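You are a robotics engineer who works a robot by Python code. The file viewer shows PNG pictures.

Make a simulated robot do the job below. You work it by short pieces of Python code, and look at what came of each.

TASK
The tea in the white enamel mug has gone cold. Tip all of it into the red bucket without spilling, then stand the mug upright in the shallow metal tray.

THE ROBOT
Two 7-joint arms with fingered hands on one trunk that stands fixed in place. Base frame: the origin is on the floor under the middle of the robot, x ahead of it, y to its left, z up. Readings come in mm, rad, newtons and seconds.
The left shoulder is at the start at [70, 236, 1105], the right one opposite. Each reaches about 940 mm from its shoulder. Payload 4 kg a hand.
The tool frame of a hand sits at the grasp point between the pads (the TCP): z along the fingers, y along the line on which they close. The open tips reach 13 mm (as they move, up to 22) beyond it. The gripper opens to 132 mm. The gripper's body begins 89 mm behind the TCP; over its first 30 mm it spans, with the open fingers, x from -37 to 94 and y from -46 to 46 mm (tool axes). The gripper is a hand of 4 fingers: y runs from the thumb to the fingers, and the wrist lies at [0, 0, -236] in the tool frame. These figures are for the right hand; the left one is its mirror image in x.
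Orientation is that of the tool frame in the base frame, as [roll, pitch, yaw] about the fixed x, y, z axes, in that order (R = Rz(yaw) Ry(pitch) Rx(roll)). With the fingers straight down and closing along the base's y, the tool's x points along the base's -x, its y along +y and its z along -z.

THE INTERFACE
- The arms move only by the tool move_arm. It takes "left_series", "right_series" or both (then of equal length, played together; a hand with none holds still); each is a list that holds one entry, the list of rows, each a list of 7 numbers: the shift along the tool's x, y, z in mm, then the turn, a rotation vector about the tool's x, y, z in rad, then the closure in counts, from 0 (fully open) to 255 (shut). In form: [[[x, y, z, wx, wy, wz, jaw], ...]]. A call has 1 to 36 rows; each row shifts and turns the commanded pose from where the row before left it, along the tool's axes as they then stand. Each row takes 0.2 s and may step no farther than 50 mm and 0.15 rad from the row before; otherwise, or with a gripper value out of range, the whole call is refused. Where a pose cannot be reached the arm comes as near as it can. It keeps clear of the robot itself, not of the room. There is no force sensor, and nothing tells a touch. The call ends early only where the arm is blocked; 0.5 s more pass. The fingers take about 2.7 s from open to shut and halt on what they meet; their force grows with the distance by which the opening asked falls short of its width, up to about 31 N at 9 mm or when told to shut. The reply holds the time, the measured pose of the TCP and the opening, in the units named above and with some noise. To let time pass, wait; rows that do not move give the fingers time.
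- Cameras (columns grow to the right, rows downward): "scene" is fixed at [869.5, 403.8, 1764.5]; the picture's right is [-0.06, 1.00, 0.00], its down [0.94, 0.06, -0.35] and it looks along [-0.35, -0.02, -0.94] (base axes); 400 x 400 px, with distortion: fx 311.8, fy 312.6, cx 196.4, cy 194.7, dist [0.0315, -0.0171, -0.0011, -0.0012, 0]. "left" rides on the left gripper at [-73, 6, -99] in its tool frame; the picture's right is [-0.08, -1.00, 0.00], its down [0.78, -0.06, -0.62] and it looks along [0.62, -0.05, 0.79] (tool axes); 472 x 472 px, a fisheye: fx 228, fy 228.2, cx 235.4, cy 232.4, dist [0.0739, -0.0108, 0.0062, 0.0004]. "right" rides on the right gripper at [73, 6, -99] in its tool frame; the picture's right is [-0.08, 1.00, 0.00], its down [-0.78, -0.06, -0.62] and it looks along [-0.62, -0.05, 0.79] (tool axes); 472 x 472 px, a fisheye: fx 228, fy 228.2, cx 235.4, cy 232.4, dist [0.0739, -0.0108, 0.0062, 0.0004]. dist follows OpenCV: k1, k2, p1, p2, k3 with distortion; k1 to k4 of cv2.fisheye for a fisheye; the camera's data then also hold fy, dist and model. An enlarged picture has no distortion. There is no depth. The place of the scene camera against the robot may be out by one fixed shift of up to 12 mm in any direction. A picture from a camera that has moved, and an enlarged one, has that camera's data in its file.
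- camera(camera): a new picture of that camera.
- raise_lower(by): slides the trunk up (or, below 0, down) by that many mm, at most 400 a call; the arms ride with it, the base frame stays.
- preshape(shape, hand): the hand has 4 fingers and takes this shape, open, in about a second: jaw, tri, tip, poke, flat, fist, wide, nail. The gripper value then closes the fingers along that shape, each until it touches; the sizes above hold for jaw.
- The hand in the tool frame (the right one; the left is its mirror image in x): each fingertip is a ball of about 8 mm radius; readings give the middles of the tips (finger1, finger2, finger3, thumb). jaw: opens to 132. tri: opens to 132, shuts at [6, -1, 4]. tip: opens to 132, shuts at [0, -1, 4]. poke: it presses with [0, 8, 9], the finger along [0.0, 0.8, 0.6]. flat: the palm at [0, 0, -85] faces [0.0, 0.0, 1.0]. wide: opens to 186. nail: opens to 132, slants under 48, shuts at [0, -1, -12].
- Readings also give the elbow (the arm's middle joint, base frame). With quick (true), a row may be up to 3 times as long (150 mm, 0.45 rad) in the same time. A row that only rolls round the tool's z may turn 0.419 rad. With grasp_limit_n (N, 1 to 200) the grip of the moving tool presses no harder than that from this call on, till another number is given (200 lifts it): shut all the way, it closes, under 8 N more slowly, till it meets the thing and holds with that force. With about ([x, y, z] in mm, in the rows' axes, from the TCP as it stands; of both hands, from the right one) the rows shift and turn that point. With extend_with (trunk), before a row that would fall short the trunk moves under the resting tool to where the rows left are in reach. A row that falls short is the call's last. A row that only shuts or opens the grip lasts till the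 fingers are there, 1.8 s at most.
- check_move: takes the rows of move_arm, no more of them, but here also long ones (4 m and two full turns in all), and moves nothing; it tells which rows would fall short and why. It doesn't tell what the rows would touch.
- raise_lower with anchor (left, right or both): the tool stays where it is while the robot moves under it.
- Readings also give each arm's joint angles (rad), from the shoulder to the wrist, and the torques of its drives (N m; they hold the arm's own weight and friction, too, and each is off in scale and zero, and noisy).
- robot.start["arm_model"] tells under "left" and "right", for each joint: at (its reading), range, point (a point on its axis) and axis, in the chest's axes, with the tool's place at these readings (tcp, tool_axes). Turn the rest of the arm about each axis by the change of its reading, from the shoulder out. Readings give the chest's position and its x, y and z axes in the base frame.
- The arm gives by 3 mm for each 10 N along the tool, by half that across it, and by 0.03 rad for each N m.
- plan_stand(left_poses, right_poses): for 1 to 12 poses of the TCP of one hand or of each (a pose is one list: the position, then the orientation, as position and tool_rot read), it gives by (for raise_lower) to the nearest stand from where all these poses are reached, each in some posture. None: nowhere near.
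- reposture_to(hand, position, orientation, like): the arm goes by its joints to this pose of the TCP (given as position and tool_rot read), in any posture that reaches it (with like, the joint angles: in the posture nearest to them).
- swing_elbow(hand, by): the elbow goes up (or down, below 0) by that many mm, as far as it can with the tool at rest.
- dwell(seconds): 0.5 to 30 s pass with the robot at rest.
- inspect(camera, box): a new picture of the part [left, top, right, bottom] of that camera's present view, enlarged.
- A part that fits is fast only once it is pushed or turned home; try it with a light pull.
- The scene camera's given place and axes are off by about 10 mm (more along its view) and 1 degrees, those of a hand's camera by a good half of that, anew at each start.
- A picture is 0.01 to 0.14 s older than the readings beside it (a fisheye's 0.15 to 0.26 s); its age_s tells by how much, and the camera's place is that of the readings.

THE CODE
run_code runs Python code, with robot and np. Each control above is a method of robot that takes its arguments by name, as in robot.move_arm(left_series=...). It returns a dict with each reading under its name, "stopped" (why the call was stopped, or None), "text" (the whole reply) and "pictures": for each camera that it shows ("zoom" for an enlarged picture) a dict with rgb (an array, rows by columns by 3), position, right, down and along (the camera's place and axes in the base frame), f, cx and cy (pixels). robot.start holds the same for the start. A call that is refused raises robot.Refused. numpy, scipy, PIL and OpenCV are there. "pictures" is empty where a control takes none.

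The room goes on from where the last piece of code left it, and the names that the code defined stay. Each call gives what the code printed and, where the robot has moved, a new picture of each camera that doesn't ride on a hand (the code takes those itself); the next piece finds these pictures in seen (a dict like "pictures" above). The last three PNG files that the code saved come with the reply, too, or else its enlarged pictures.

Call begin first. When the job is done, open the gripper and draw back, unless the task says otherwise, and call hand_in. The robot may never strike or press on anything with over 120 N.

Request:
begin()

```text
The code runs in /workdir/runs/start0.
t: 0.0
left_position: [345.7, 440.9, 1123.9]
left_tool_rot: [-3.14, 0.001, -3.141]
left_width: 131.9
left_shape: jaw
left_fingertips: [[-22.8, 73.8, 4.7], [0.3, 74.5, 4.2], [23.2, 74.1, 5.1], [0.0, -75.3, 4.2]]
left_joint angles: [0.199, 2.56, 0.054, 1.92, -1.442, 1.011, -2.8]
left_joint torques: [5.12, 7.87, 4.75, -6.03, -0.12, 0.0, -0.1]
left_elbow: [43.0, 424.4, 1397.6]
right_position: [485.8, 11.5, 1154.6]
right_tool_rot: [-3.14, -0.001, -3.141]
right_width: 131.6
right_shape: jaw
right_fingertips: [[23.5, 73.3, 4.8], [-0.2, 73.6, 5.2], [-23.8, 74.5, 5.8], [0.2, -74.3, 4.6]]
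right_joint angles: [2.653, -0.093, -2.162, 1.253, -1.461, 1.216, 1.054]
right_joint torques: [13.43, 7.84, 0.94, -5.41, -0.38, -0.09, 0.18]
right_elbow: [245.7, -178.3, 1398.8]
trunk travel left (down, up): [-584.0, 356.0]
chest position: [3.0, 1.6, 1105.7]
chest axes: [[1.0, 0.0002, -0.0023], [-0.0002, 1.0, -0.0016], [0.0023, 0.0016, 1.0]]
at 0 s; pictures: scene
```

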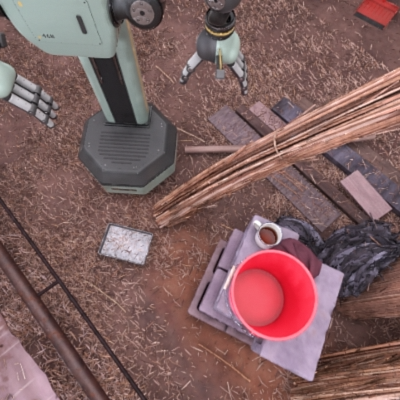

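```python
from PIL import Image
import json
print({k:v for k,v in robot.start.items() if k not in('pictures','text')})
def save(p,name,scale=1):
    im=Image.fromarray(p['rgb'])
    if scale!=1: im=im.resize((int(im.width*scale),int(im.height*scale)),Image.LANCZOS)
    im.save(name)
s=robot.start['pictures']['scene']
print({k:v for k,v in s.items() if k!='rgb'})
r=robot.inspect(camera='scene',box=[180,190,350,360]); z=r['pictures']['zoom']; print(z['rgb'].shape,{k:v for k,v in z.items() if k!='rgb'}); save(z,'a.png',2)
L=robot.camera(camera='left')['pictures']['left'];save(L,'b.png',2)
R=robot.camera(camera='right')['pictures']['right'];save(R,'c.png',2)
print({k:v for k,v in L.items() if k!='rgb'})
```

```text
{'stopped': None, 't': 0.0, 'left_position': [345.7, 440.9, 1123.9], 'left_tool_rot': [-3.14, 0.001, -3.141], 'left_width': 131.9, 'left_shape': 'jaw', 'left_fingertips': [[-22.8, 73.8, 4.7], [0.3, 74.5, 4.2], [23.2, 74.1, 5.1], [0.0, -75.3, 4.2]], 'left_joint angles': [0.199, 2.56, 0.054, 1.92, -1.442, 1.011, -2.8], 'left_joint torques': [5.12, 7.87, 4.75, -6.03, -0.12, 0.0, -0.1], 'left_elbow': [43.0, 424.4, 1397.6], 'right_position': [485.8, 11.5, 1154.6], 'right_tool_rot': [-3.14, -0.001, -3.141], 'right_width': 131.6, 'right_shape': 'jaw', 'right_fingertips': [[23.5, 73.3, 4.8], [-0.2, 73.6, 5.2], [-23.8, 74.5, 5.8], [0.2, -74.3, 4.6]], 'right_joint angles': [2.653, -0.093, -2.162, 1.253, -1.461, 1.216, 1.054], 'right_joint torques': [13.43, 7.84, 0.94, -5.41, -0.38, -0.09, 0.18], 'right_elbow': [245.7, -178.3, 1398.8], 'trunk travel left (down, up)': [-584.0, 356.0], 'chest position': [3.0, 1.6, 1105.7], 'chest axes': [[1.0, 0.0002, -0.0023], [-0.0002, 1.0, -0.0016], [0.0023, 0.0016, 1.0]], 'arm_model': {'left': {'at': [0.19914, 2.5604, 0.05445, 1.91934, -1.44217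, 1.01037, -2.79933], 'range': [[-1.15192, 2.96706], [-0.40143, 2.56563], [-2.56563, 2.56563], [0.03491, 2.51327], [-1.46608, 1.46608], [-2.00713, 2.00713], [-3.00197, 3.00197]], 'point': [[67.4, 160.4, 0.7], [67.4, 233.7, 0.8], [50.0, 290.8, 86.3], [39.8, 422.5, 292.8], [317.4, 373.7, 301.3], [339.8, 436.4, 259.8], [340.1, 436.5, 204.8]], 'axis': [[0.0, -1.0, -0.0016], [0.9798, -0.0003, 0.2001], [0.1673, -0.5476, -0.8198], [0.163, 0.8355, -0.5248], [-0.1749, -0.499, -0.8488], [-0.9421, 0.3353, -0.003], [-0.004, -0.0021, 1.0]], 'slides': [False, False, False, False, False, False, False], 'tcp': [340.8, 436.9, 23.4], 'tool_axes': [[-1.0, -0.0004, -0.004], [-0.0004, 1.0, 0.0021], [0.004, 0.0021, -1.0]]}, 'right': {'at': [2.65307, -0.09163, -2.16159, 1.2528, -1.46154, 1.21597, 1.0547], 'range': [[-1.15192, 2.96706], [-0.40143, 2.56563], [-2.56563, 2.56563], [0.03491, 2.51327], [-1.46608, 1.46608], [-2.00713, 2.00713], [-3.00197, 3.00197]], 'point': [[67.4, -164.1, 0.2], [67.4, -237.3, 0.0], [115.9, -227.9, 91.8], [243.4, -180.0, 295.7], [415.1, 42.6, 315.5], [479.2, 6.4, 288.4], [479.4, 6.5, 233.4]], 'axis': [[0.0, -1.0, -0.0016], [0.8842, 0.0008, -0.4672], [0.4652, 0.0901, 0.8806], [-0.7581, 0.5542, 0.3438], [0.299, -0.1731, 0.9384], [0.4934, 0.8698, 0.0032], [0.0033, 0.0018, -1.0]], 'slides': [False, False, False, False, False, False, False], 'tcp': [480.0, 6.8, 52.0], 'tool_axes': [[-1.0, -0.0001, -0.0033], [-0.0001, 1.0, 0.0018], [0.0033, 0.0018, -1.0]]}}}
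{'position': array([ 869.5,  403.8, 1764.5]), 'right': array([-0.064,  0.998,  0.   ]), 'down': array([ 0.936 ,  0.06  , -0.3469]), 'along': array([-0.3462, -0.0222, -0.9379]), 'f': 311.8, 'cx': 196.4, 'cy': 194.7, 'fy': 312.6, 'dist': array([ 0.0315, -0.0171, -0.0011, -0.0012,  0.    ]), 'model': 'radial', 'age_s': 0.056}
(400, 400, 3) {'position': array([ 869.5,  403.8, 1764.5]), 'right': array([-0.064,  0.998,  0.   ]), 'down': array([ 0.936 ,  0.06  , -0.3469]), 'along': array([-0.3462, -0.0222, -0.9379]), 'f': 736.9, 'cx': 38.7, 'cy': 11.8, 'age_s': 0.056}
{'position': array([ 418.9,  447.2, 1221.8]), 'right': array([ 0.0778, -0.997 ,  0.0014]), 'down': array([-0.7837, -0.0603,  0.6182]), 'along': array([-0.6162, -0.0492, -0.7861]), 'f': 228.0, 'cx': 235.4, 'cy': 232.4, 'fy': 228.2, 'dist': array([ 0.0739, -0.0108,  0.0062,  0.0004]), 'model': 'fisheye', 'age_s': 0.231}
at 0 s; pictures: a.png, b.png, c.png
```

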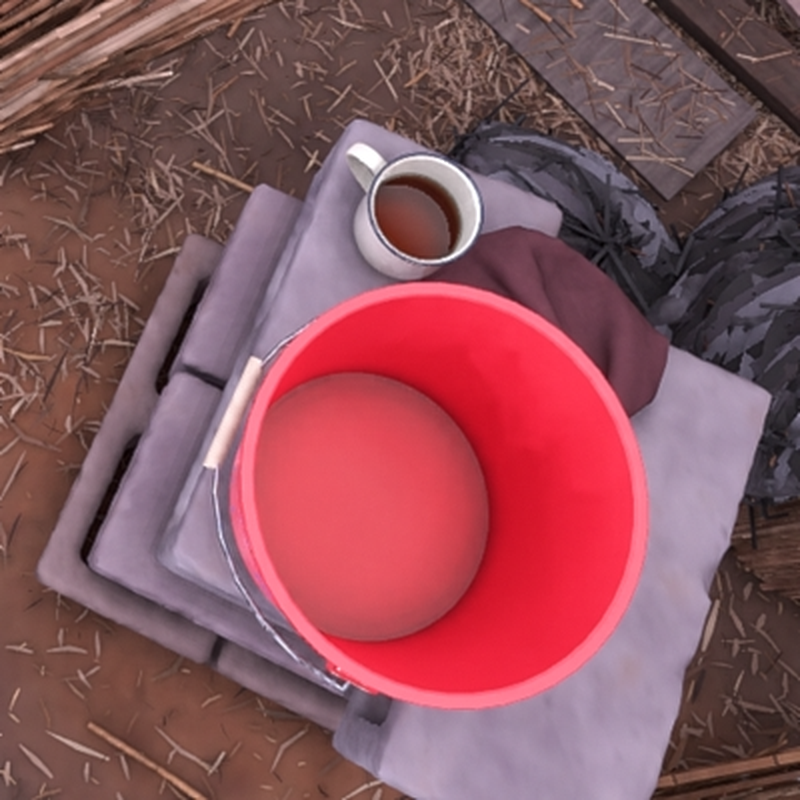

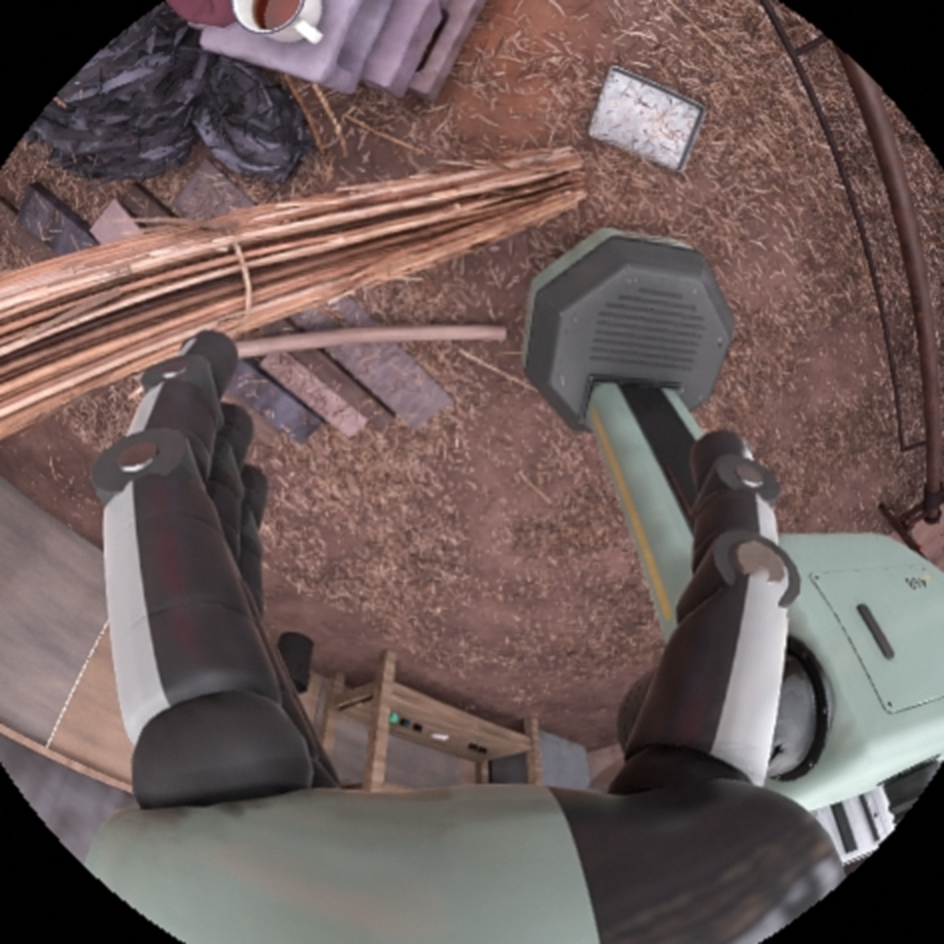

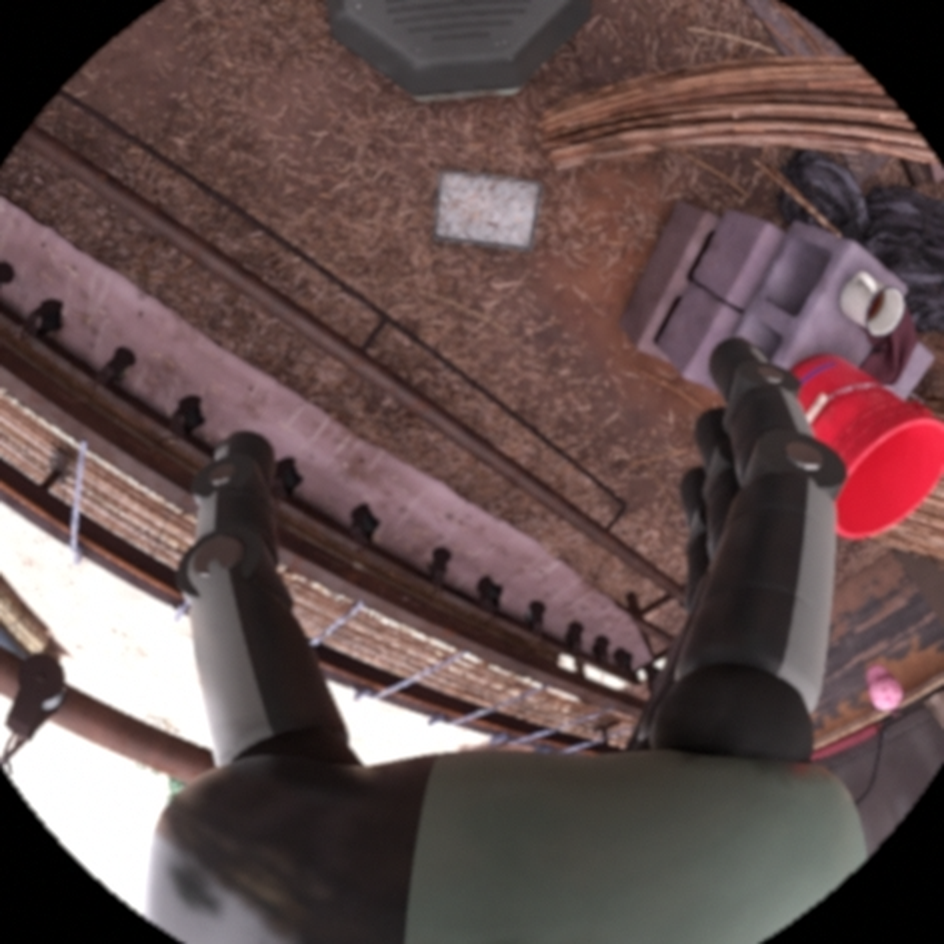

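```python
import cv2
from scipy.spatial.transform import Rotation as Ro
np.set_printoptions(precision=3,suppress=True,linewidth=160)
def ray(p,u,v):
    K=np.array([[p['f'],0,p['cx']],[0,p.get('fy',p['f']),p['cy']],[0,0,1.]])
    m=p.get('model')
    if m=='fisheye':
        x=(u-K[0,2])/K[0,0];y=(v-K[1,2])/K[1,1];td=np.hypot(x,y);k=p['dist'];t=td
        for i in range(30): t=td/(1+k[0]*t**2+k[1]*t**4+k[2]*t**6+k[3]*t**8)
        d=np.array([np.sin(t)*x/max(td,1e-9),np.sin(t)*y/max(td,1e-9),np.cos(t)])
    elif m=='radial':
        q=cv2.undistortPoints(np.array([[[u,v]]],float),K,np.array(p['dist']))[0,0];d=np.array([q[0],q[1],1])
    else: d=np.array([(u-K[0,2])/K[0,0],(v-K[1,2])/K[1,1],1])
    d=d[0]*p['right']+d[1]*p['down']+d[2]*p['along']
    return np.array(p['position'],float),d/np.linalg.norm(d)
def proj(p,P):
    P=np.atleast_2d(P)-p['position'];c=np.stack([P@p['right'],P@p['down'],P@p['along']],1)
    m=p.get('model');fy=p.get('fy',p['f'])
    if m=='fisheye':
        r=np.hypot(c[:,0],c[:,1]);t=np.arctan2(r,c[:,2]);k=p['dist'];td=t*(1+k[0]*t**2+k[1]*t**4+k[2]*t**6+k[3]*t**8)
        x=c[:,0]/r*td;y=c[:,1]/r*td
    else:
        x=c[:,0]/c[:,2];y=c[:,1]/c[:,2]
        if m=='radial':
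            k=p['dist'];r2=x*x+y*y;g=1+k[0]*r2+k[1]*r2**2+k[4]*r2**3
            x,y=x*g+2*k[2]*x*y+k[3]*(r2+2*x*x),y*g+k[2]*(r2+2*y*y)+2*k[3]*x*y
    return np.stack([x*p['f']+p['cx'],y*fy+p['cy']],1)
def tri(*rs):
    A=np.zeros((3,3));b=np.zeros(3)
    for o,d in rs:
        M=np.eye(3)-np.outer(d,d);A+=M;b+=M@o
    P=np.linalg.solve(A,b)
    return P,[round(float(np.linalg.norm(np.cross(P-o,d))),1) for o,d in rs]
def onz(r,z): o,d=r;return o+d*(z-o[2])/d[2]
def r2(p,u,v,s=2): return ray(p,(u+.5)/s-.5,(v+.5)/s-.5)
Z0=z;L0=L;R0=R
print('mug',tri(r2(z,425,208),r2(R,886,311)))
print('mug handle',tri(r2(z,357,152),r2(L,318,38)))
print('bucket',tri(r2(z,445,496),r2(R,895,478)))
for a,b,c in [((109,224),(682,171),(440,171)),((152,235),(590,134),(541,178)),((144,265),(611,66),(534,250)),((98,255),(706,106),(434,240))]:
    print('tray',tri(ray(s,*a),r2(L,*b),r2(R,*c)))
z1=robot.inspect(camera='scene',box=[90,210,160,280])['pictures']['zoom'];save(z1,'a.png',2)
z2=robot.inspect(camera='scene',box=[235,200,305,270])['pictures']['zoom'];save(z2,'b.png',2)
z3=robot.inspect(camera='right',box=[350,100,472,280])['pictures']['zoom'];save(z3,'c.png',2)
```

```text
mug (array([598.74 , 647.229, 687.925]), [2.9, 2.9])
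mug handle (array([547.98 , 611.838, 652.828]), [10.7, 10.7])
bucket (array([807.647, 625.122, 844.831]), [9.1, 9.1])
tray (array([450.823, -73.521,  84.919]), [32.7, 18.5, 15.0])
tray (array([490.033, 164.71 ,  78.782]), [30.1, 17.2, 16.6])
tray (array([657.246, 142.197,  90.061]), [28.7, 17.2, 12.0])
tray (array([ 620.301, -108.074,   69.071]), [33.7, 18.1, 16.5])
at 0 s; pictures: a.png, b.png, c.png
```

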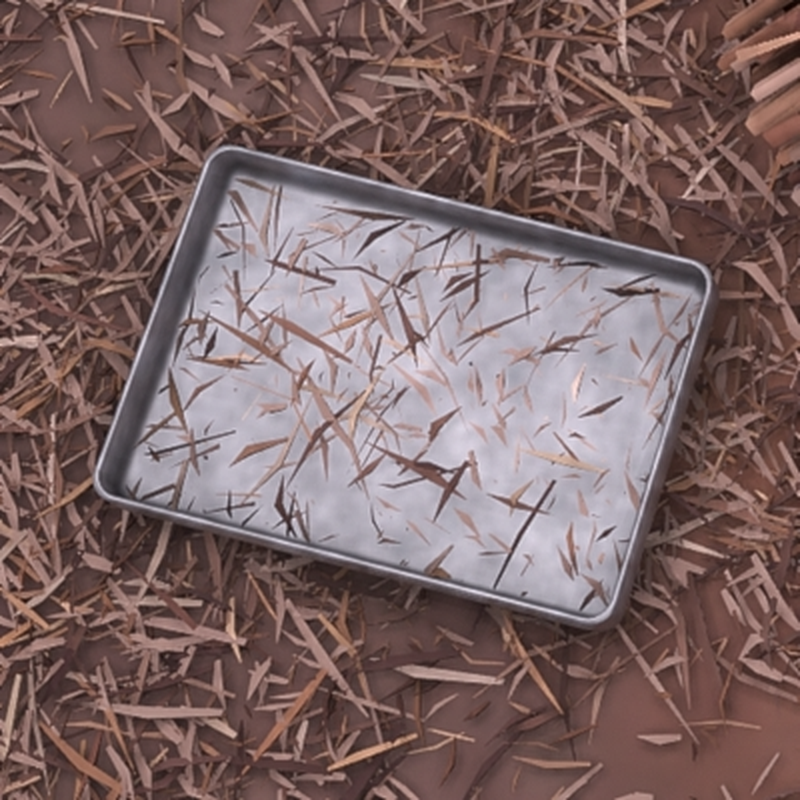

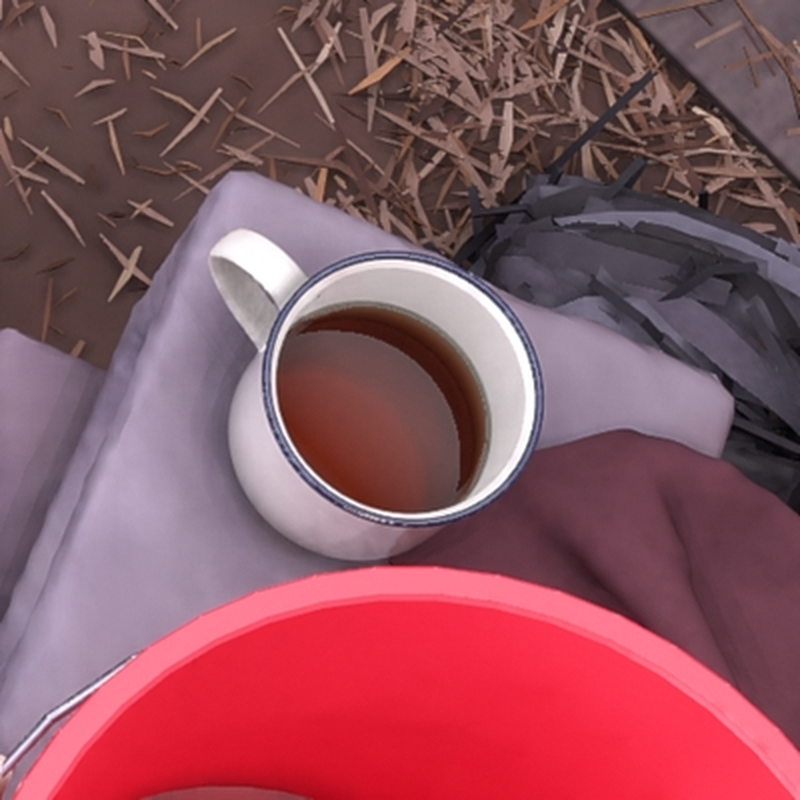

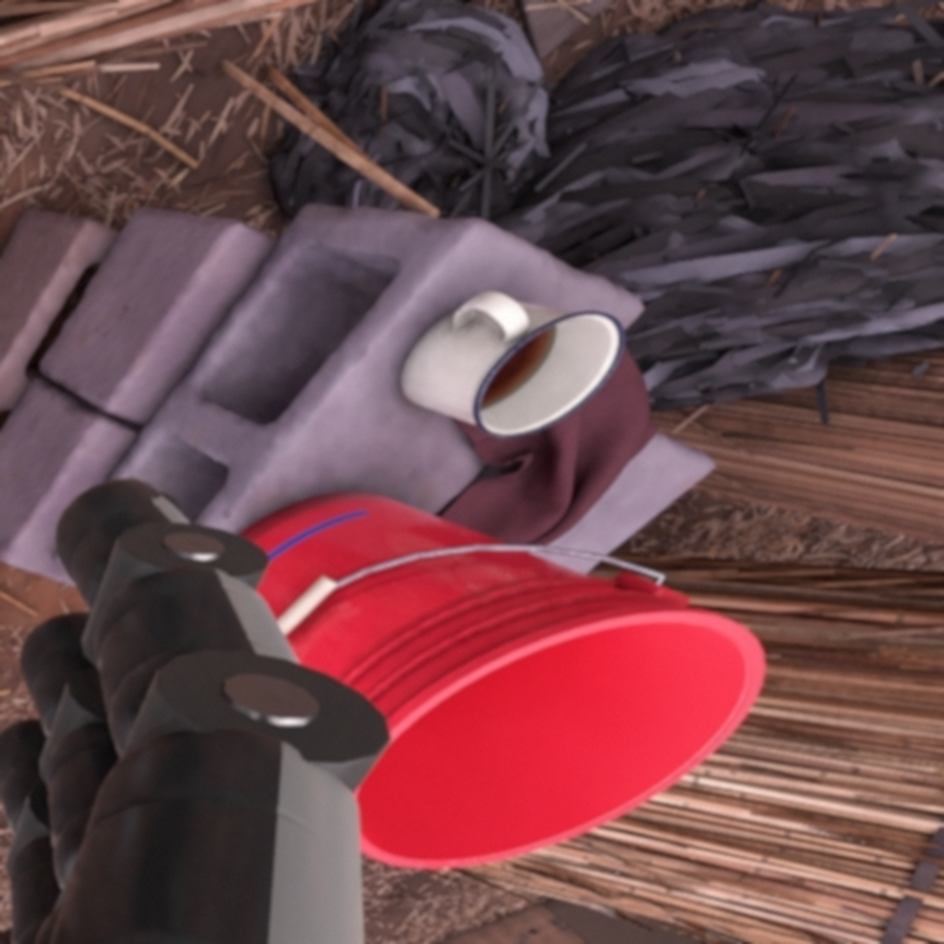

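```python
z4=robot.inspect(camera='scene',box=[140,0,400,260])['pictures']['zoom'];save(z4,'a.png',2)
z5=robot.inspect(camera='left',box=[0,0,300,230])['pictures']['zoom'];save(z5,'b.png',2)
print('tie',tri(ray(s,277,149),r2(L,246,278)))
print('bundle end',tri(ray(s,157,217),r2(L,580,175),r2(R,549,138)))
def Rm(rpy): return Ro.from_euler('xyz',rpy).as_matrix()
def fk(h,q):
    m=robot.start['arm_model'][h]
    Rr=np.eye(3);t=np.zeros(3);pts=[]
    for i in range(7):
        p=np.array(m['point'][i]);a=np.array(m['axis'][i]);a=a/np.linalg.norm(a)
        pts.append(Rr@p+t)
        Ri=Ro.from_rotvec(a*(q[i]-m['at'][i])).as_matrix()
        t=t+Rr@(p-Ri@p);Rr=Rr@Ri
    return Rr@np.array(m['tcp'])+t, Rr@np.array(m['tool_axes']).T, np.array(pts)
print(fk('left',robot.start['left_joint angles']))
print(fk('left',np.zeros(7)))
```

```text
tie (array([297.358, 667.294, 761.28 ]), [9.3, 9.3])
bundle end (array([394.452, 182.544, 109.595]), [27.4, 15.1, 14.7])
(array([340.589, 436.762,  23.035]), array([[-1.   ,  0.   ,  0.003],
       [ 0.   ,  1.   ,  0.001],
       [-0.003,  0.001, -1.   ]]), array([[ 67.4  , 160.4  ,   0.7  ],
       [ 67.4  , 233.7  ,   0.8  ],
       [ 50.017, 290.835,  86.28 ],
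       [ 39.858, 422.628, 292.722],
       [317.463, 373.815, 300.98 ],
       [339.841, 436.495, 259.436],
       [340.082, 436.541, 204.436]]))
(array([  69.579,  235.351, -941.684]), array([[-0.   ,  1.   ,  0.002],
       [ 1.   ,  0.   ,  0.002],
       [ 0.002,  0.002, -1.   ]]), array([[  67.4  ,  160.4  ,    0.7  ],
       [  67.397,  233.7  ,    0.8  ],
       [  67.681,  233.882, -103.475],
       [  99.577,  234.302, -346.526],
       [  68.818,  234.769, -626.827],
       [  69.022,  234.85 , -705.283],
       [  69.138,  235.023, -760.283]]))
at 0 s; pictures: a.png, b.png
```

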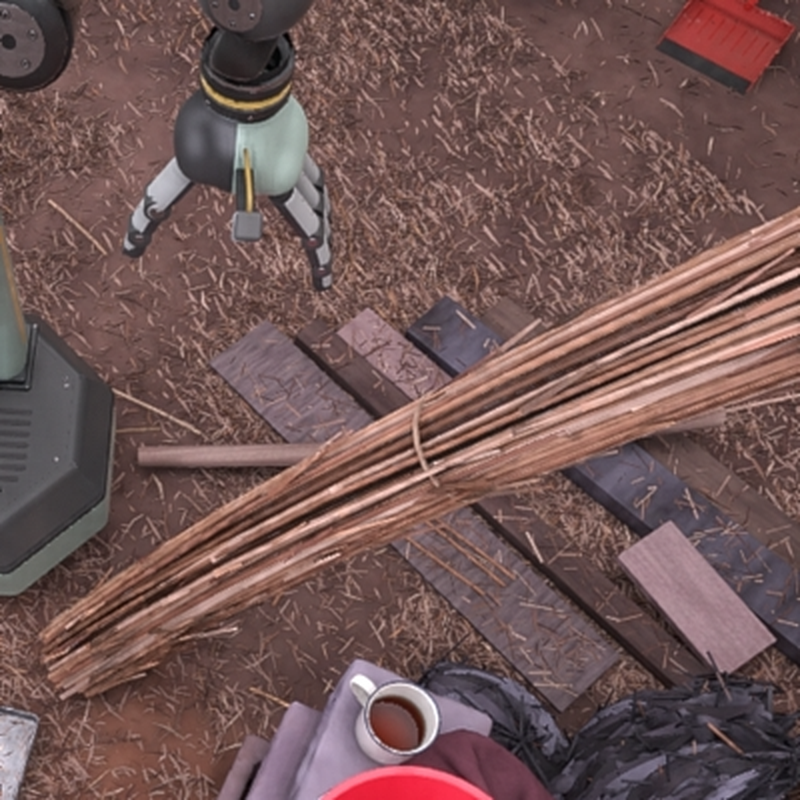

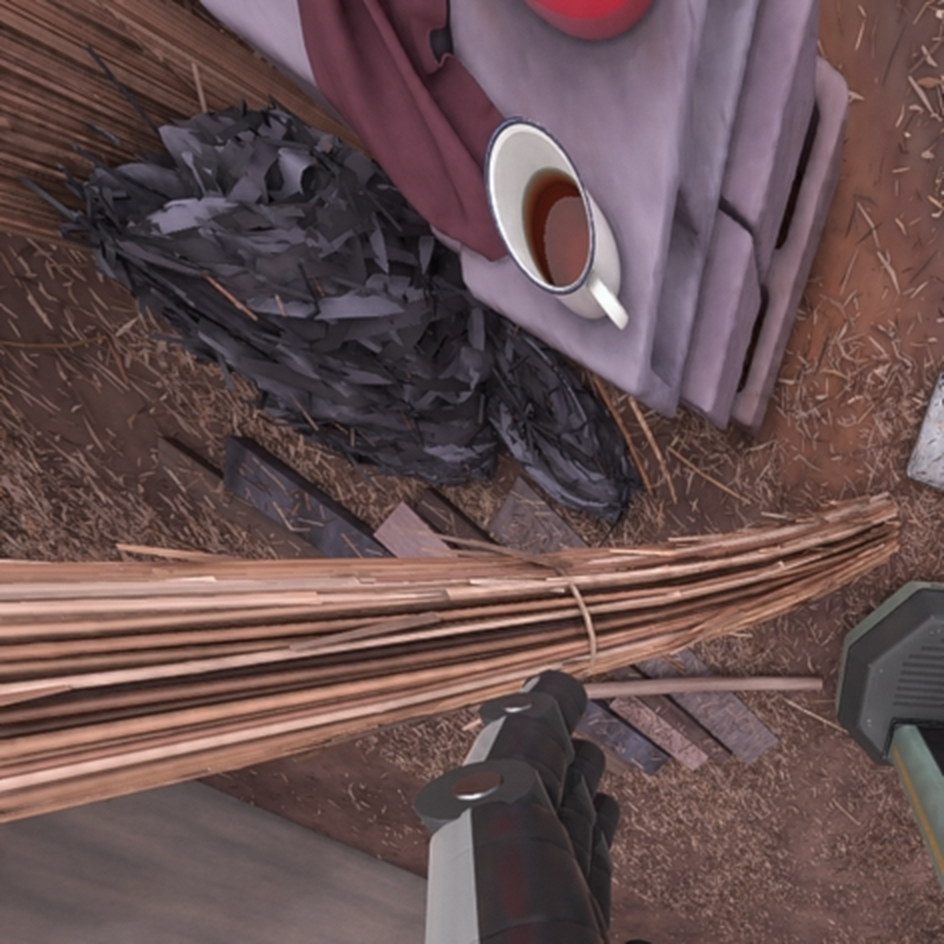

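```python
from scipy.optimize import least_squares
ST=dict(robot.start)
def upd(r):
    global ST
    for k,v in r.items():
        if k not in('pictures','text'): ST[k]=v
    if r.get('stopped'): print('STOPPED',r['stopped'])
    return r
def pose(h): return np.array(ST[h+'_position'],float),Rm(ST[h+'_tool_rot'])
def rpy(R): return [float(x) for x in Ro.from_matrix(R).as_euler('xyz')]
def chest(): return np.array(ST['chest position'],float),np.array(ST['chest axes']).T
def ori(az,tilt,roll=0):
    az,tilt=np.radians(az),np.radians(tilt)
    zz=np.array([np.cos(az)*np.cos(tilt),np.sin(az)*np.cos(tilt),-np.sin(tilt)]);y=np.array([-np.sin(az),np.cos(az),0])
    return np.stack([np.cross(y,zz),y,zz],1)@Ro.from_rotvec([0,0,np.radians(roll)]).as_matrix()
def ik(h,P,Rt,q0,cz=None,w=1.0,margin=0.03):
    c,A=chest()
    if cz is not None: c=np.array([c[0],c[1],cz])
    rg=np.array(robot.start['arm_model'][h]['range']);lo=rg[:,0]+margin;hi=rg[:,1]-margin
    q0=np.clip(q0,lo+1e-3,hi-1e-3)
    def f(q):
        p,R_,_=fk(h,q)
        return np.r_[c+A@p-P,300*Ro.from_matrix(Rt.T@A@R_).as_rotvec(),w*(q-q0)]
    r=least_squares(f,q0,bounds=(lo,hi))
    p,R_,pts=fk(h,r.x)
    return r.x,np.linalg.norm(r.fun[:6]),c+pts@A.T
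def segd(a,b,c,d):
    t=np.linspace(0,1,40)[:,None];P=a+(b-a)*t;u=np.clip((P-c)@(d-c)/((d-c)@(d-c)),0,1)[:,None]
    return np.linalg.norm(P-(c+u*(d-c)),axis=1).min()
B0=np.array([394,182,60.]);B1=np.array([297,667,715.]);B2=B0+(B1-B0)*2.2
def bclear(pts,P):
    ch=[pts[1],pts[3],pts[5],P]
    return [round(segd(ch[i],ch[i+1],B0,B2)) for i in range(3)]
def rows_for(h,poses,jaw,start=None):
    p,R_=start or pose(h);rows=[]
    for P,Rt in poses:
        rows.append([float(x) for x in np.r_[R_.T@(P-p),Ro.from_matrix(R_.T@Rt).as_rotvec(),jaw]]);p,R_=np.array(P,float),Rt
    return rows
def interp(p,R_,P,Rt,step=30,astep=0.1,smooth=False,n=None):
    w=Ro.from_matrix(R_.T@Rt).as_rotvec()
    k=1.6 if smooth else 1
    n=n or max(1,int(np.ceil(k*max(np.linalg.norm(P-p)/step,np.linalg.norm(w)/astep))))
    out=[]
    for i in range(1,n+1):
        t=i/n
        if smooth: t=(1-np.cos(np.pi*t))/2
        out.append((p+(P-p)*t,R_@Ro.from_rotvec(w*t).as_matrix()))
    return out
JAW={'left':0,'right':0}
def show(h='left'):
    print('t',ST['t'],h,ST[h+'_position'],ST[h+'_tool_rot'],'w',ST[h+'_width'],'q',ST[h+'_joint angles'],'elb',ST[h+'_elbow'],'chest',ST['chest position'][2])
def run(h,poses,**kw):
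    rows=rows_for(h,poses,JAW[h])
    for i in range(0,len(rows),36):
        r=upd(robot.move_arm(**{h+'_series':[rows[i:i+36]]},**kw))
        if r['stopped']: break
    show(h);return r
def go(h,P,Rt=None,step=30,astep=0.1,smooth=False,**kw):
    p,R_=pose(h)
    if Rt is None: Rt=R_
    return run(h,interp(p,R_,np.array(P,float),Rt,step,astep,smooth),**kw)
def chk(h,P,Rt):
    p,R_=pose(h)
    return robot.check_move(**{h+'_series':[rows_for(h,interp(p,R_,np.array(P,float),Rt),JAW[h])]})['text']
rng=np.random.default_rng(0)
rg=np.array(robot.start['arm_model']['left']['range'])
for P,Rt in [((480,560,930),ori(35,35)),((597,645,650),ori(35,30))]:
    print(P)
    for i in range(10):
        q,e,pts=ik('left',np.array(P,float),Rt,rng.uniform(rg[:,0],rg[:,1]))
        if e<3: print(q,round(e,1),pts[3],bclear(pts,np.array(P)))
print(chk('left',(480,560,930),ori(35,35)))
```

```text
(480, 560, 930)
[ 2.783  0.346  2.481  2.344  0.099 -0.645 -1.73 ] 0.0 [ 205.746  371.274 1397.3  ] [619, 386, 289]
[ 0.508 -0.12   1.002  2.336 -0.593 -1.653  1.594] 0.0 [254.564 219.99  810.159] [421, 386, 289]
[-0.904  1.343  1.125  2.305 -1.306 -0.813 -2.213] 0.0 [  38.623  580.116 1063.836] [360, 342, 289]
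[ 1.012  1.807 -0.997  2.319 -1.045 -0.754 -2.142] 0.0 [  32.141  579.226 1149.948] [401, 368, 289]
[ 1.93   1.774 -1.763  2.309 -1.236 -0.796 -2.196] 0.0 [  34.947  581.764 1086.355] [370, 349, 289]
[ 0.906  1.823 -0.914  2.321 -1.015 -0.748 -2.133] 0.0 [  32.639  577.877 1159.806] [405, 371, 289]
[ 1.58  -0.295  1.443  2.297  1.436 -0.846 -1.294] 0.0 [ 411.761  164.107 1113.198] [610, 386, 289]
(597, 645, 650)
[ 0.979  1.257 -1.822  1.432  0.195 -0.697 -2.755] 0.0 [ 178.827  556.439 1023.612] [289, 188, 191]
[-0.06   0.618  0.135  1.436  0.047 -0.586  2.312] 0.0 [ 84.595 440.073 823.937] [329, 174, 191]
[ 1.5    0.174  2.536  1.436 -0.06  -0.823 -0.763] 0.0 [ 406.756  313.158 1056.456] [501, 192, 191]
[ 0.48  -0.118  1.166  1.433 -0.172 -0.65   1.004] 0.0 [242.215 222.937 802.684] [416, 192, 191]
[ 0.506  1.243 -1.204  1.432  0.186 -0.671 -2.972] 0.0 [147.846 554.806 989.392] [285, 182, 191]
[ 0.064  1.08  -0.523  1.434  0.154 -0.633  2.972] 0.0 [108.854 534.339 930.548] [293, 174, 191]
every row is in reach
left fingertips at the last pose, as now bent (base frame): [[451.0, 629.0, 948.0], [440.0, 622.0, 929.0], [429.0, 614.0, 910.0], [525.0, 498.0, 929.0]]
at 0 s; pictures: scene
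```

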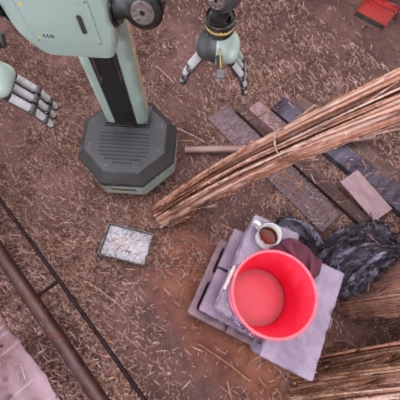

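```python
V={}
def snap(name,h='left'):
    r=robot.camera(camera=h);p=r['pictures'][h];upd(r);p['tool']=pose(h);V[name]=p;return p
def zoom(name,box,h='left'):
    r=robot.inspect(camera=h,box=[int(b) for b in box]);p=r['pictures']['zoom'];upd(r)
    if h!='scene':p['tool']=pose(h)
    V[name]=p;return p
L0['tool']=pose('left');V['L0']=L0
go('left',(470,520,1080),ori(20,55))
robot.dwell(seconds=0.5)
save(snap('L1'),'a.png',2)
go('left',(500,570,930),ori(35,40))
robot.dwell(seconds=0.5)
save(snap('L2'),'b.png',2)
```

```text
t 2.5 left [469.2, 519.7, 1081.2] [-3.14, 0.603, -2.798] w 131.9 q [0.389, 2.218, -0.082, 2.072, -1.11, 0.255, -2.234] elb [19.3, 512.9, 1306.6] chest 1105.4
t 4.8 left [499.1, 570.2, 932.0] [-3.14, 0.879, -2.522] w 131.9 q [0.307, 1.958, -0.414, 2.229, -0.915, -0.572, -2.032] elb [61.8, 562.6, 1227.3] chest 1105.4
at 5 s; pictures: scene, a.png, b.png
```

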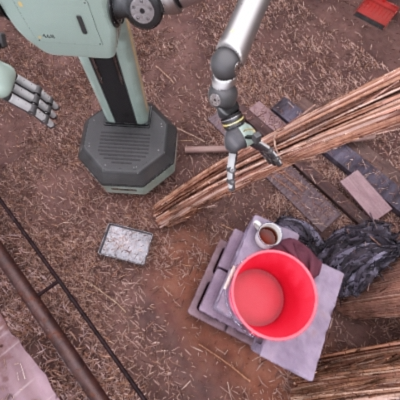

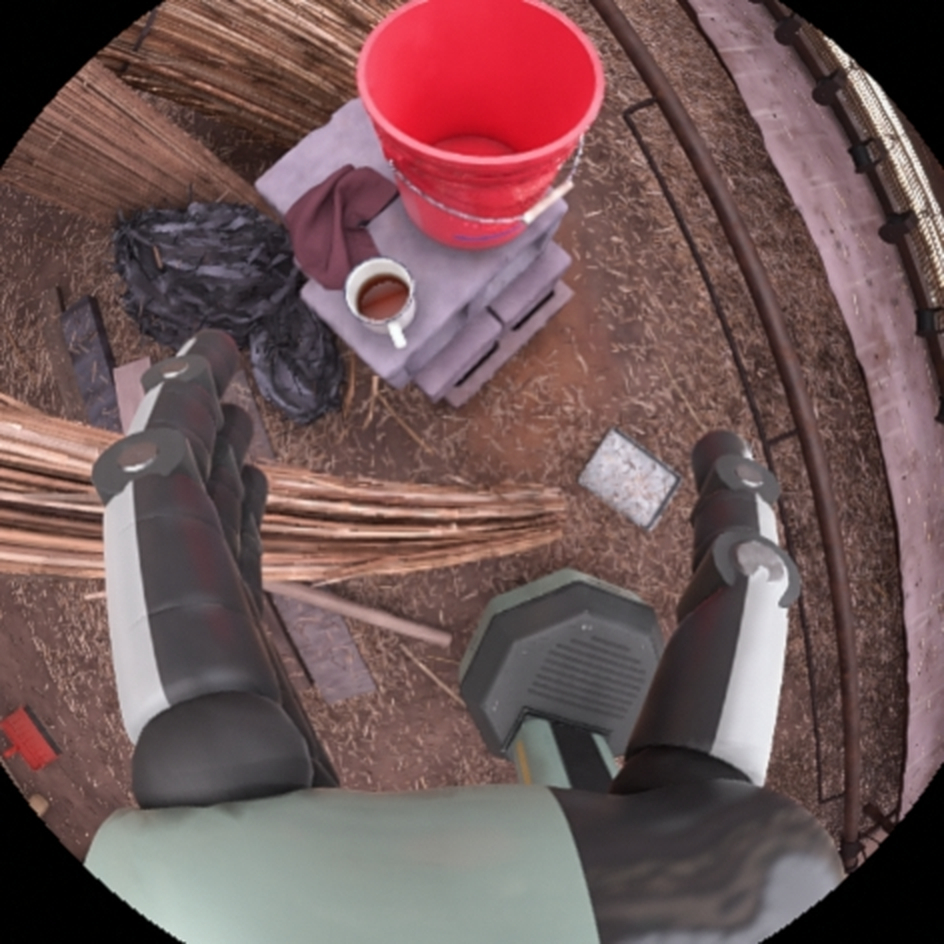

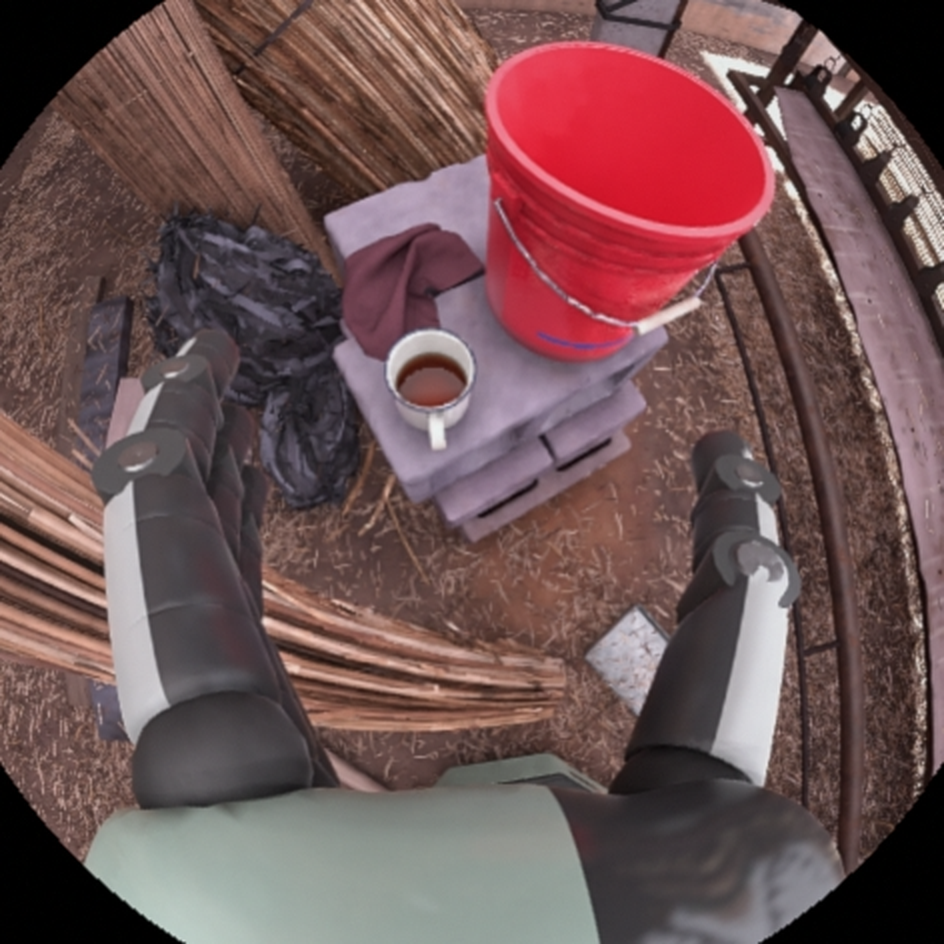

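```python
save(zoom('L2z',[170,145,260,235]),'a.png',2)
go('left',(540,480,900),ori(45,35));robot.dwell(seconds=0.5)
snap('L3')
go('left',(560,350,860),ori(60,25));robot.dwell(seconds=0.5)
save(snap('L4'),'b.png',2)
c=proj(V['L4'],np.array([597,645,650.]))[0];save(zoom('L4z',[c[0]-45,c[1]-45,c[0]+45,c[1]+45]),'c.png',2)
```

```text
t 6.8 left [542.4, 479.9, 898.9] [3.139, 0.961, -2.36] w 132.0 q [-0.689, 2.354, 0.37, 2.227, -1.239, -0.703, -1.103] elb [252.5, 472.8, 1281.1] chest 1105.4
t 8.1 left [547.6, 439.8, 884.8] [3.14, 1.01, -2.279] w 132.0 q [-0.897, 2.562, 0.52, 2.19, -1.464, -0.642, -0.716] elb [321.3, 414.0, 1269.1] chest 1104.4
at 9 s; pictures: scene, a.png, b.png, c.png
```

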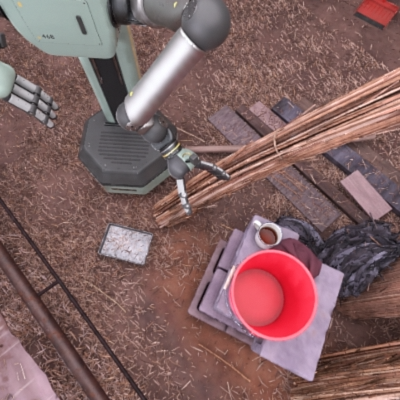

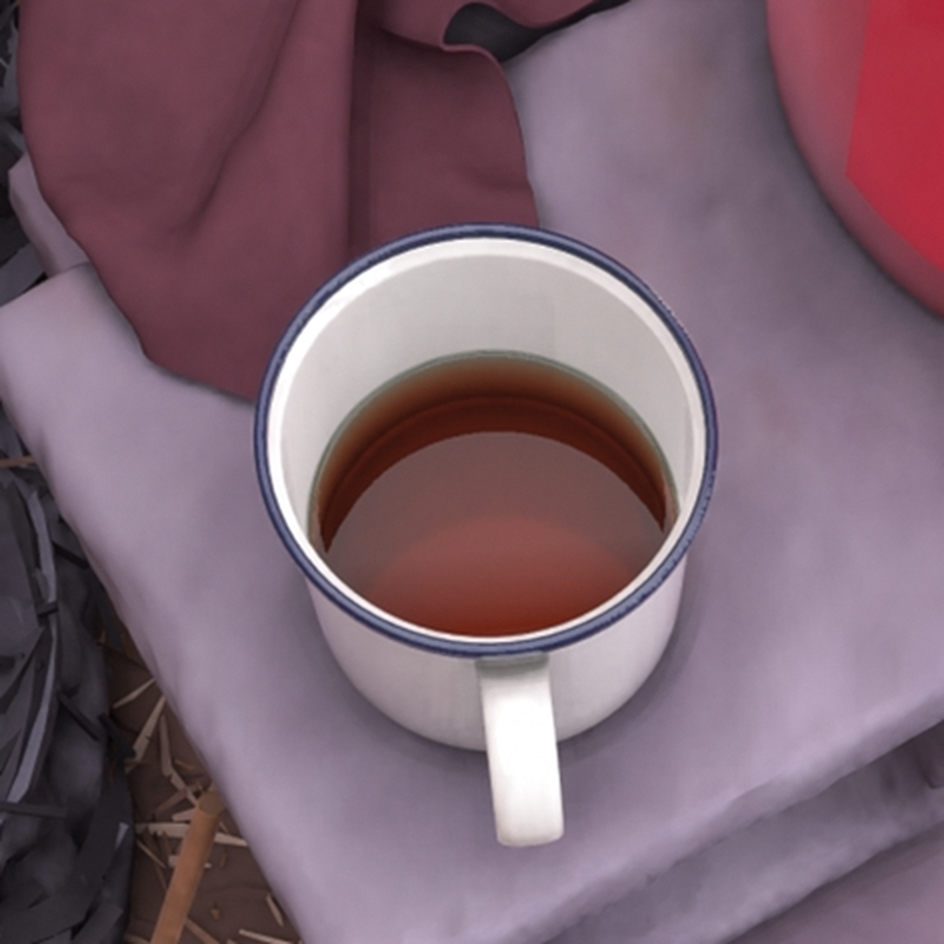

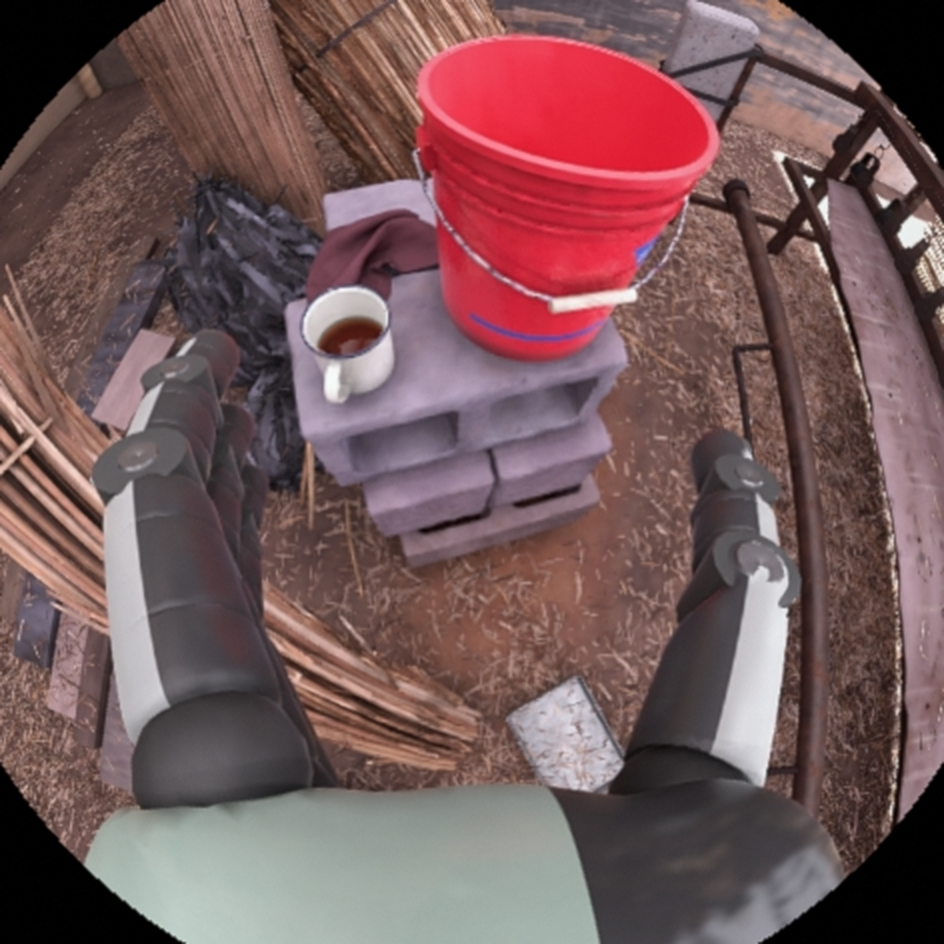

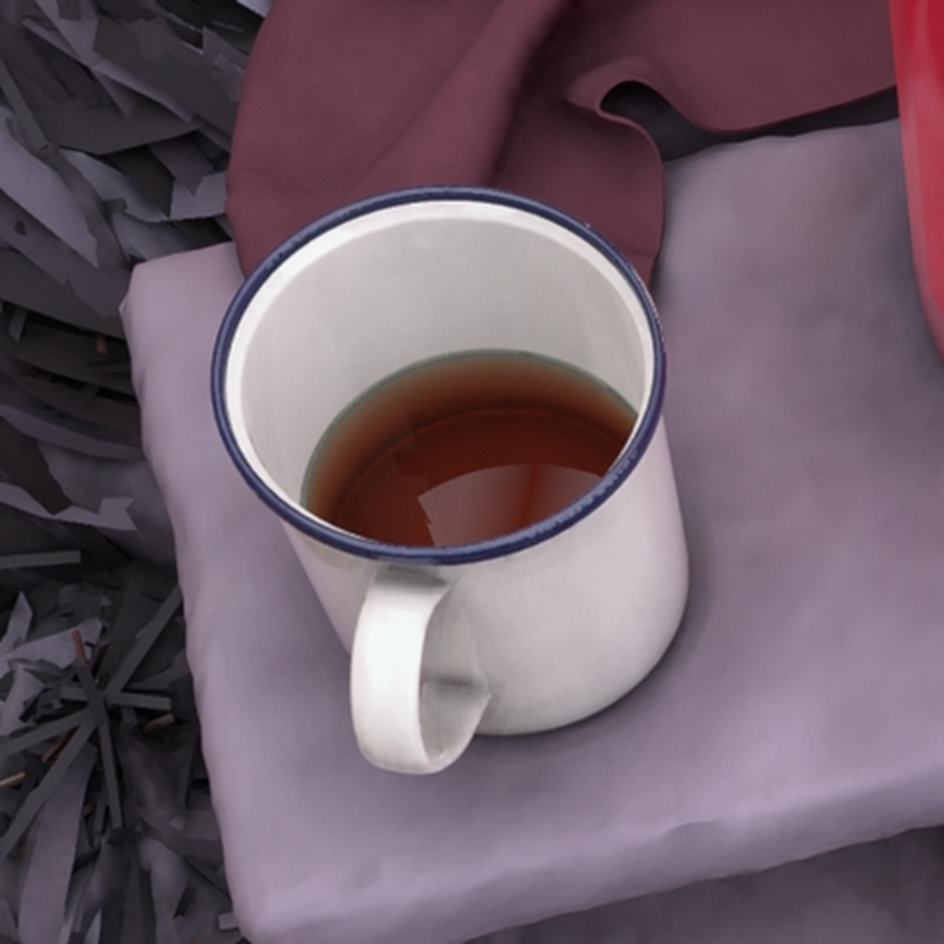

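```python
def run(h,poses,**kw):
    rows=rows_for(h,poses,JAW[h])
    for i in range(0,len(rows),36):
        r=upd(robot.move_arm(**{h+'_series':[rows[i:i+36]]},**kw))
        P,Rt=poses[min(i+36,len(rows))-1];p,R_=pose(h)
        e=np.linalg.norm(p-P);ea=np.linalg.norm(Ro.from_matrix(R_.T@Rt).as_rotvec())
        if r['stopped'] or e>8 or ea>0.06:
            print('SHORT',round(e,1),round(ea,3),r['text'][:400]);break
    show(h);return r
def projv(p,P): return proj(p,P)
def handmask():
    m=np.zeros((944,944),np.uint8);cv2.circle(m,(471,465),500,255,-1)
    cv2.fillPoly(m,[np.array([(200,315),(250,335),(280,480),(280,620),(350,770),(600,770),(665,600),(680,430),(740,415),(815,560),(790,780),(944,900),(944,944),(0,944),(70,810),(120,790),(80,450),(130,360)])],0)
    return cv2.resize(m,(472,472),interpolation=cv2.INTER_NEAREST)
HM=handmask()
def ortho(p,zp,x0,x1,y0,y1,res,mask=None):
    X,Y=np.meshgrid(np.arange(x0,x1,res),np.arange(y0,y1,res),indexing='ij')
    P=np.stack([X.ravel(),Y.ravel(),np.full(X.size,zp)],1);uv=proj(p,P).reshape(*X.shape,2).astype(np.float32)
    im=cv2.remap(p['rgb'],uv[...,0],uv[...,1],cv2.INTER_CUBIC)
    mk=cv2.remap(mask if mask is not None else np.full(p['rgb'].shape[:2],255,np.uint8),uv[...,0],uv[...,1],cv2.INTER_NEAREST)
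    return im,mk,uv
sift=cv2.SIFT_create(contrastThreshold=0.015)
def feats(p,mask):
    out=[];des=[]
    for zp,box,res in [(0,(-600,1400,-700,1400),3.),(600,(100,1100,200,1100),1.3)]:
        im,mk,uv=ortho(p,zp,*box,res,mask)
        k,d=sift.detectAndCompute(cv2.cvtColor(im,cv2.COLOR_RGB2GRAY),cv2.erode(mk,np.ones((7,7),np.uint8)))
        pt=np.array([a.pt for a in k],np.float32)
        u=np.stack([cv2.remap(np.ascontiguousarray(uv[...,i]),pt[:,0:1].copy(),pt[:,1:2].copy(),cv2.INTER_LINEAR)[:,0] for i in (0,1)],1)
        out.append(u);des.append(d)
    return out,des
F={n:feats(V[n],HM) for n in ['L0','L1','L2','L3','L4']}
bf=cv2.BFMatcher()
def match(a,b):
    res=[]
    for l in (0,1):
        for m,n in bf.knnMatch(F[a][1][l],F[b][1][l],k=2):
            if m.distance<0.72*n.distance:
                ua=F[a][0][l][m.queryIdx];ub=F[b][0][l][m.trainIdx]
                P,e=tri(ray(V[a],*ua),ray(V[b],*ub));d=np.linalg.norm(P-V[a]['position'])
                if e[0]/d<0.012 and -200<P[2]<1000 and d>150: res.append((ua,ub,P))
    return res
import itertools
M={}
for a,b in itertools.combinations(F,2):
    M[a,b]=match(a,b);print(a,b,len(M[a,b]))
```

```text
L0 L1 256
L0 L2 234
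L0 L3 261
L0 L4 229
L1 L2 390
L1 L3 234
L1 L4 192
L2 L3 359
L2 L4 260
L3 L4 729
at 9 s; pictures: none, as the robot has not moved
```

```python
def corr(p,x,dx=None):
    q=dict(p);t,Rt=p['tool']
    C=np.stack([p['right'],p['down'],p['along']],1);U,_,Wt=np.linalg.svd(C);C=U@Wt
    C=Rt@Ro.from_rotvec(x[:3]).as_matrix()@Rt.T@C;pos=p['position']+Rt@x[3:6]
    if dx is not None: C=Ro.from_rotvec(dx[:3]).as_matrix()@C;pos=pos+dx[3:6]
    q['right'],q['down'],q['along']=C.T;q['position']=pos;return q
def camdirs(p,uv):
    q=dict(p);q['right'],q['down'],q['along']=np.eye(3);return np.array([ray(q,*u)[1] for u in uv])
def calib(M,names):
    D={k:(camdirs(V[k[0]],[m[0] for m in v]),camdirs(V[k[1]],[m[1] for m in v])) for k,v in M.items() if len(v)>10}
    def f(x):
        cs={n:corr(V[n],x[:6],x[6+6*i:12+6*i]) for i,n in enumerate(names)};r=[]
        for (a,b),(da,db) in D.items():
            A=cs[a];B=cs[b];da=da@np.stack([A['right'],A['down'],A['along']]);db=db@np.stack([B['right'],B['down'],B['along']])
            t=B['position']-A['position'];t/=np.linalg.norm(t)
            na=np.cross(t,da);nb=np.cross(t,db)
            e=np.sum(na*db,1)/np.sqrt((na**2).sum(1)+(nb**2).sum(1))*228/0.3
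            r.append(np.sign(e)*np.sqrt(2*np.log1p(e**2/2)))
        pr=[x[:3]/0.01,x[3:6]/4]+[np.r_[x[6+6*i:9+6*i]/0.0012,x[9+6*i:12+6*i]/0.5] for i in range(len(names))]
        return np.concatenate(r+pr)
    r=least_squares(f,np.zeros(6+6*len(names)),x_scale=np.tile([.01]*3+[3]*3,len(names)+1))
    cov=np.linalg.inv(r.jac.T@r.jac)
    print(r.x[:6]*[1e3,1e3,1e3,1,1,1],np.sqrt(np.diag(cov))[:6]*[1e3,1e3,1e3,1,1,1],np.median(abs(r.fun))*0.3)
    print(r.x[6:].reshape(-1,6)*[1e3,1e3,1e3,1,1,1])
    return r.x[:6],{n:r.x[6+6*i:12+6*i] for i,n in enumerate(names)}
XC,DX=calib(M,list(F))
def C(n): return corr(V[n],XC,DX.get(n.rstrip('z')))
def rimpts(p):
    im=p['rgb'].astype(int);m=(im[...,2]-im[...,0]>14)&(im[...,2]-im[...,1]>22)&(im[...,0]<110)
    n,lab,st,_=cv2.connectedComponentsWithStats(cv2.dilate(m.astype(np.uint8),np.ones((3,3),np.uint8)))
    m&=lab==(1+np.argmax(st[1:,2]*st[1:,3]))
    v,u=np.nonzero(m);return np.stack([u,v],1)
def fitcirc(obs,x0):
    def f(x):
        r=[]
        for o,d in obs:
            P=o+d*((x[2]-o[2])/d[:,2])[:,None];r.append(np.hypot(P[:,0]-x[0],P[:,1]-x[1])-x[3])
        return np.concatenate(r)
    r=least_squares(f,x0,loss='soft_l1');return r.x,np.std(r.fun)
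def rays(p,uv): return p['position'],np.array([ray(p,*u)[1] for u in uv])
obs=[rays(C(n),rimpts(V[n])[::4]) for n in ['L2z','L4z']]
print([len(o[1]) for o in obs],fitcirc(obs,[597,645,680,43]))
```

```text
[-1.098  0.673  2.322  1.272  2.379  0.878] [1.901 3.339 2.635 1.376 2.848 1.864] 0.1240401630318896
[[-0.104 -1.062  0.239  0.382 -0.315  0.557]
 [ 0.34   1.186 -0.274 -0.408 -0.364 -0.458]
 [-0.188  1.203 -0.463  0.199  0.412 -0.539]
 [-0.11  -0.773  0.702  0.047  0.506 -0.387]
 [ 0.148 -0.677 -0.362 -0.22  -0.238  0.827]]
[623, 770] (array([602.048, 683.599, 649.638,  42.865]), np.float64(0.7344688455165698))
at 9 s; pictures: none, as the robot has not moved
```

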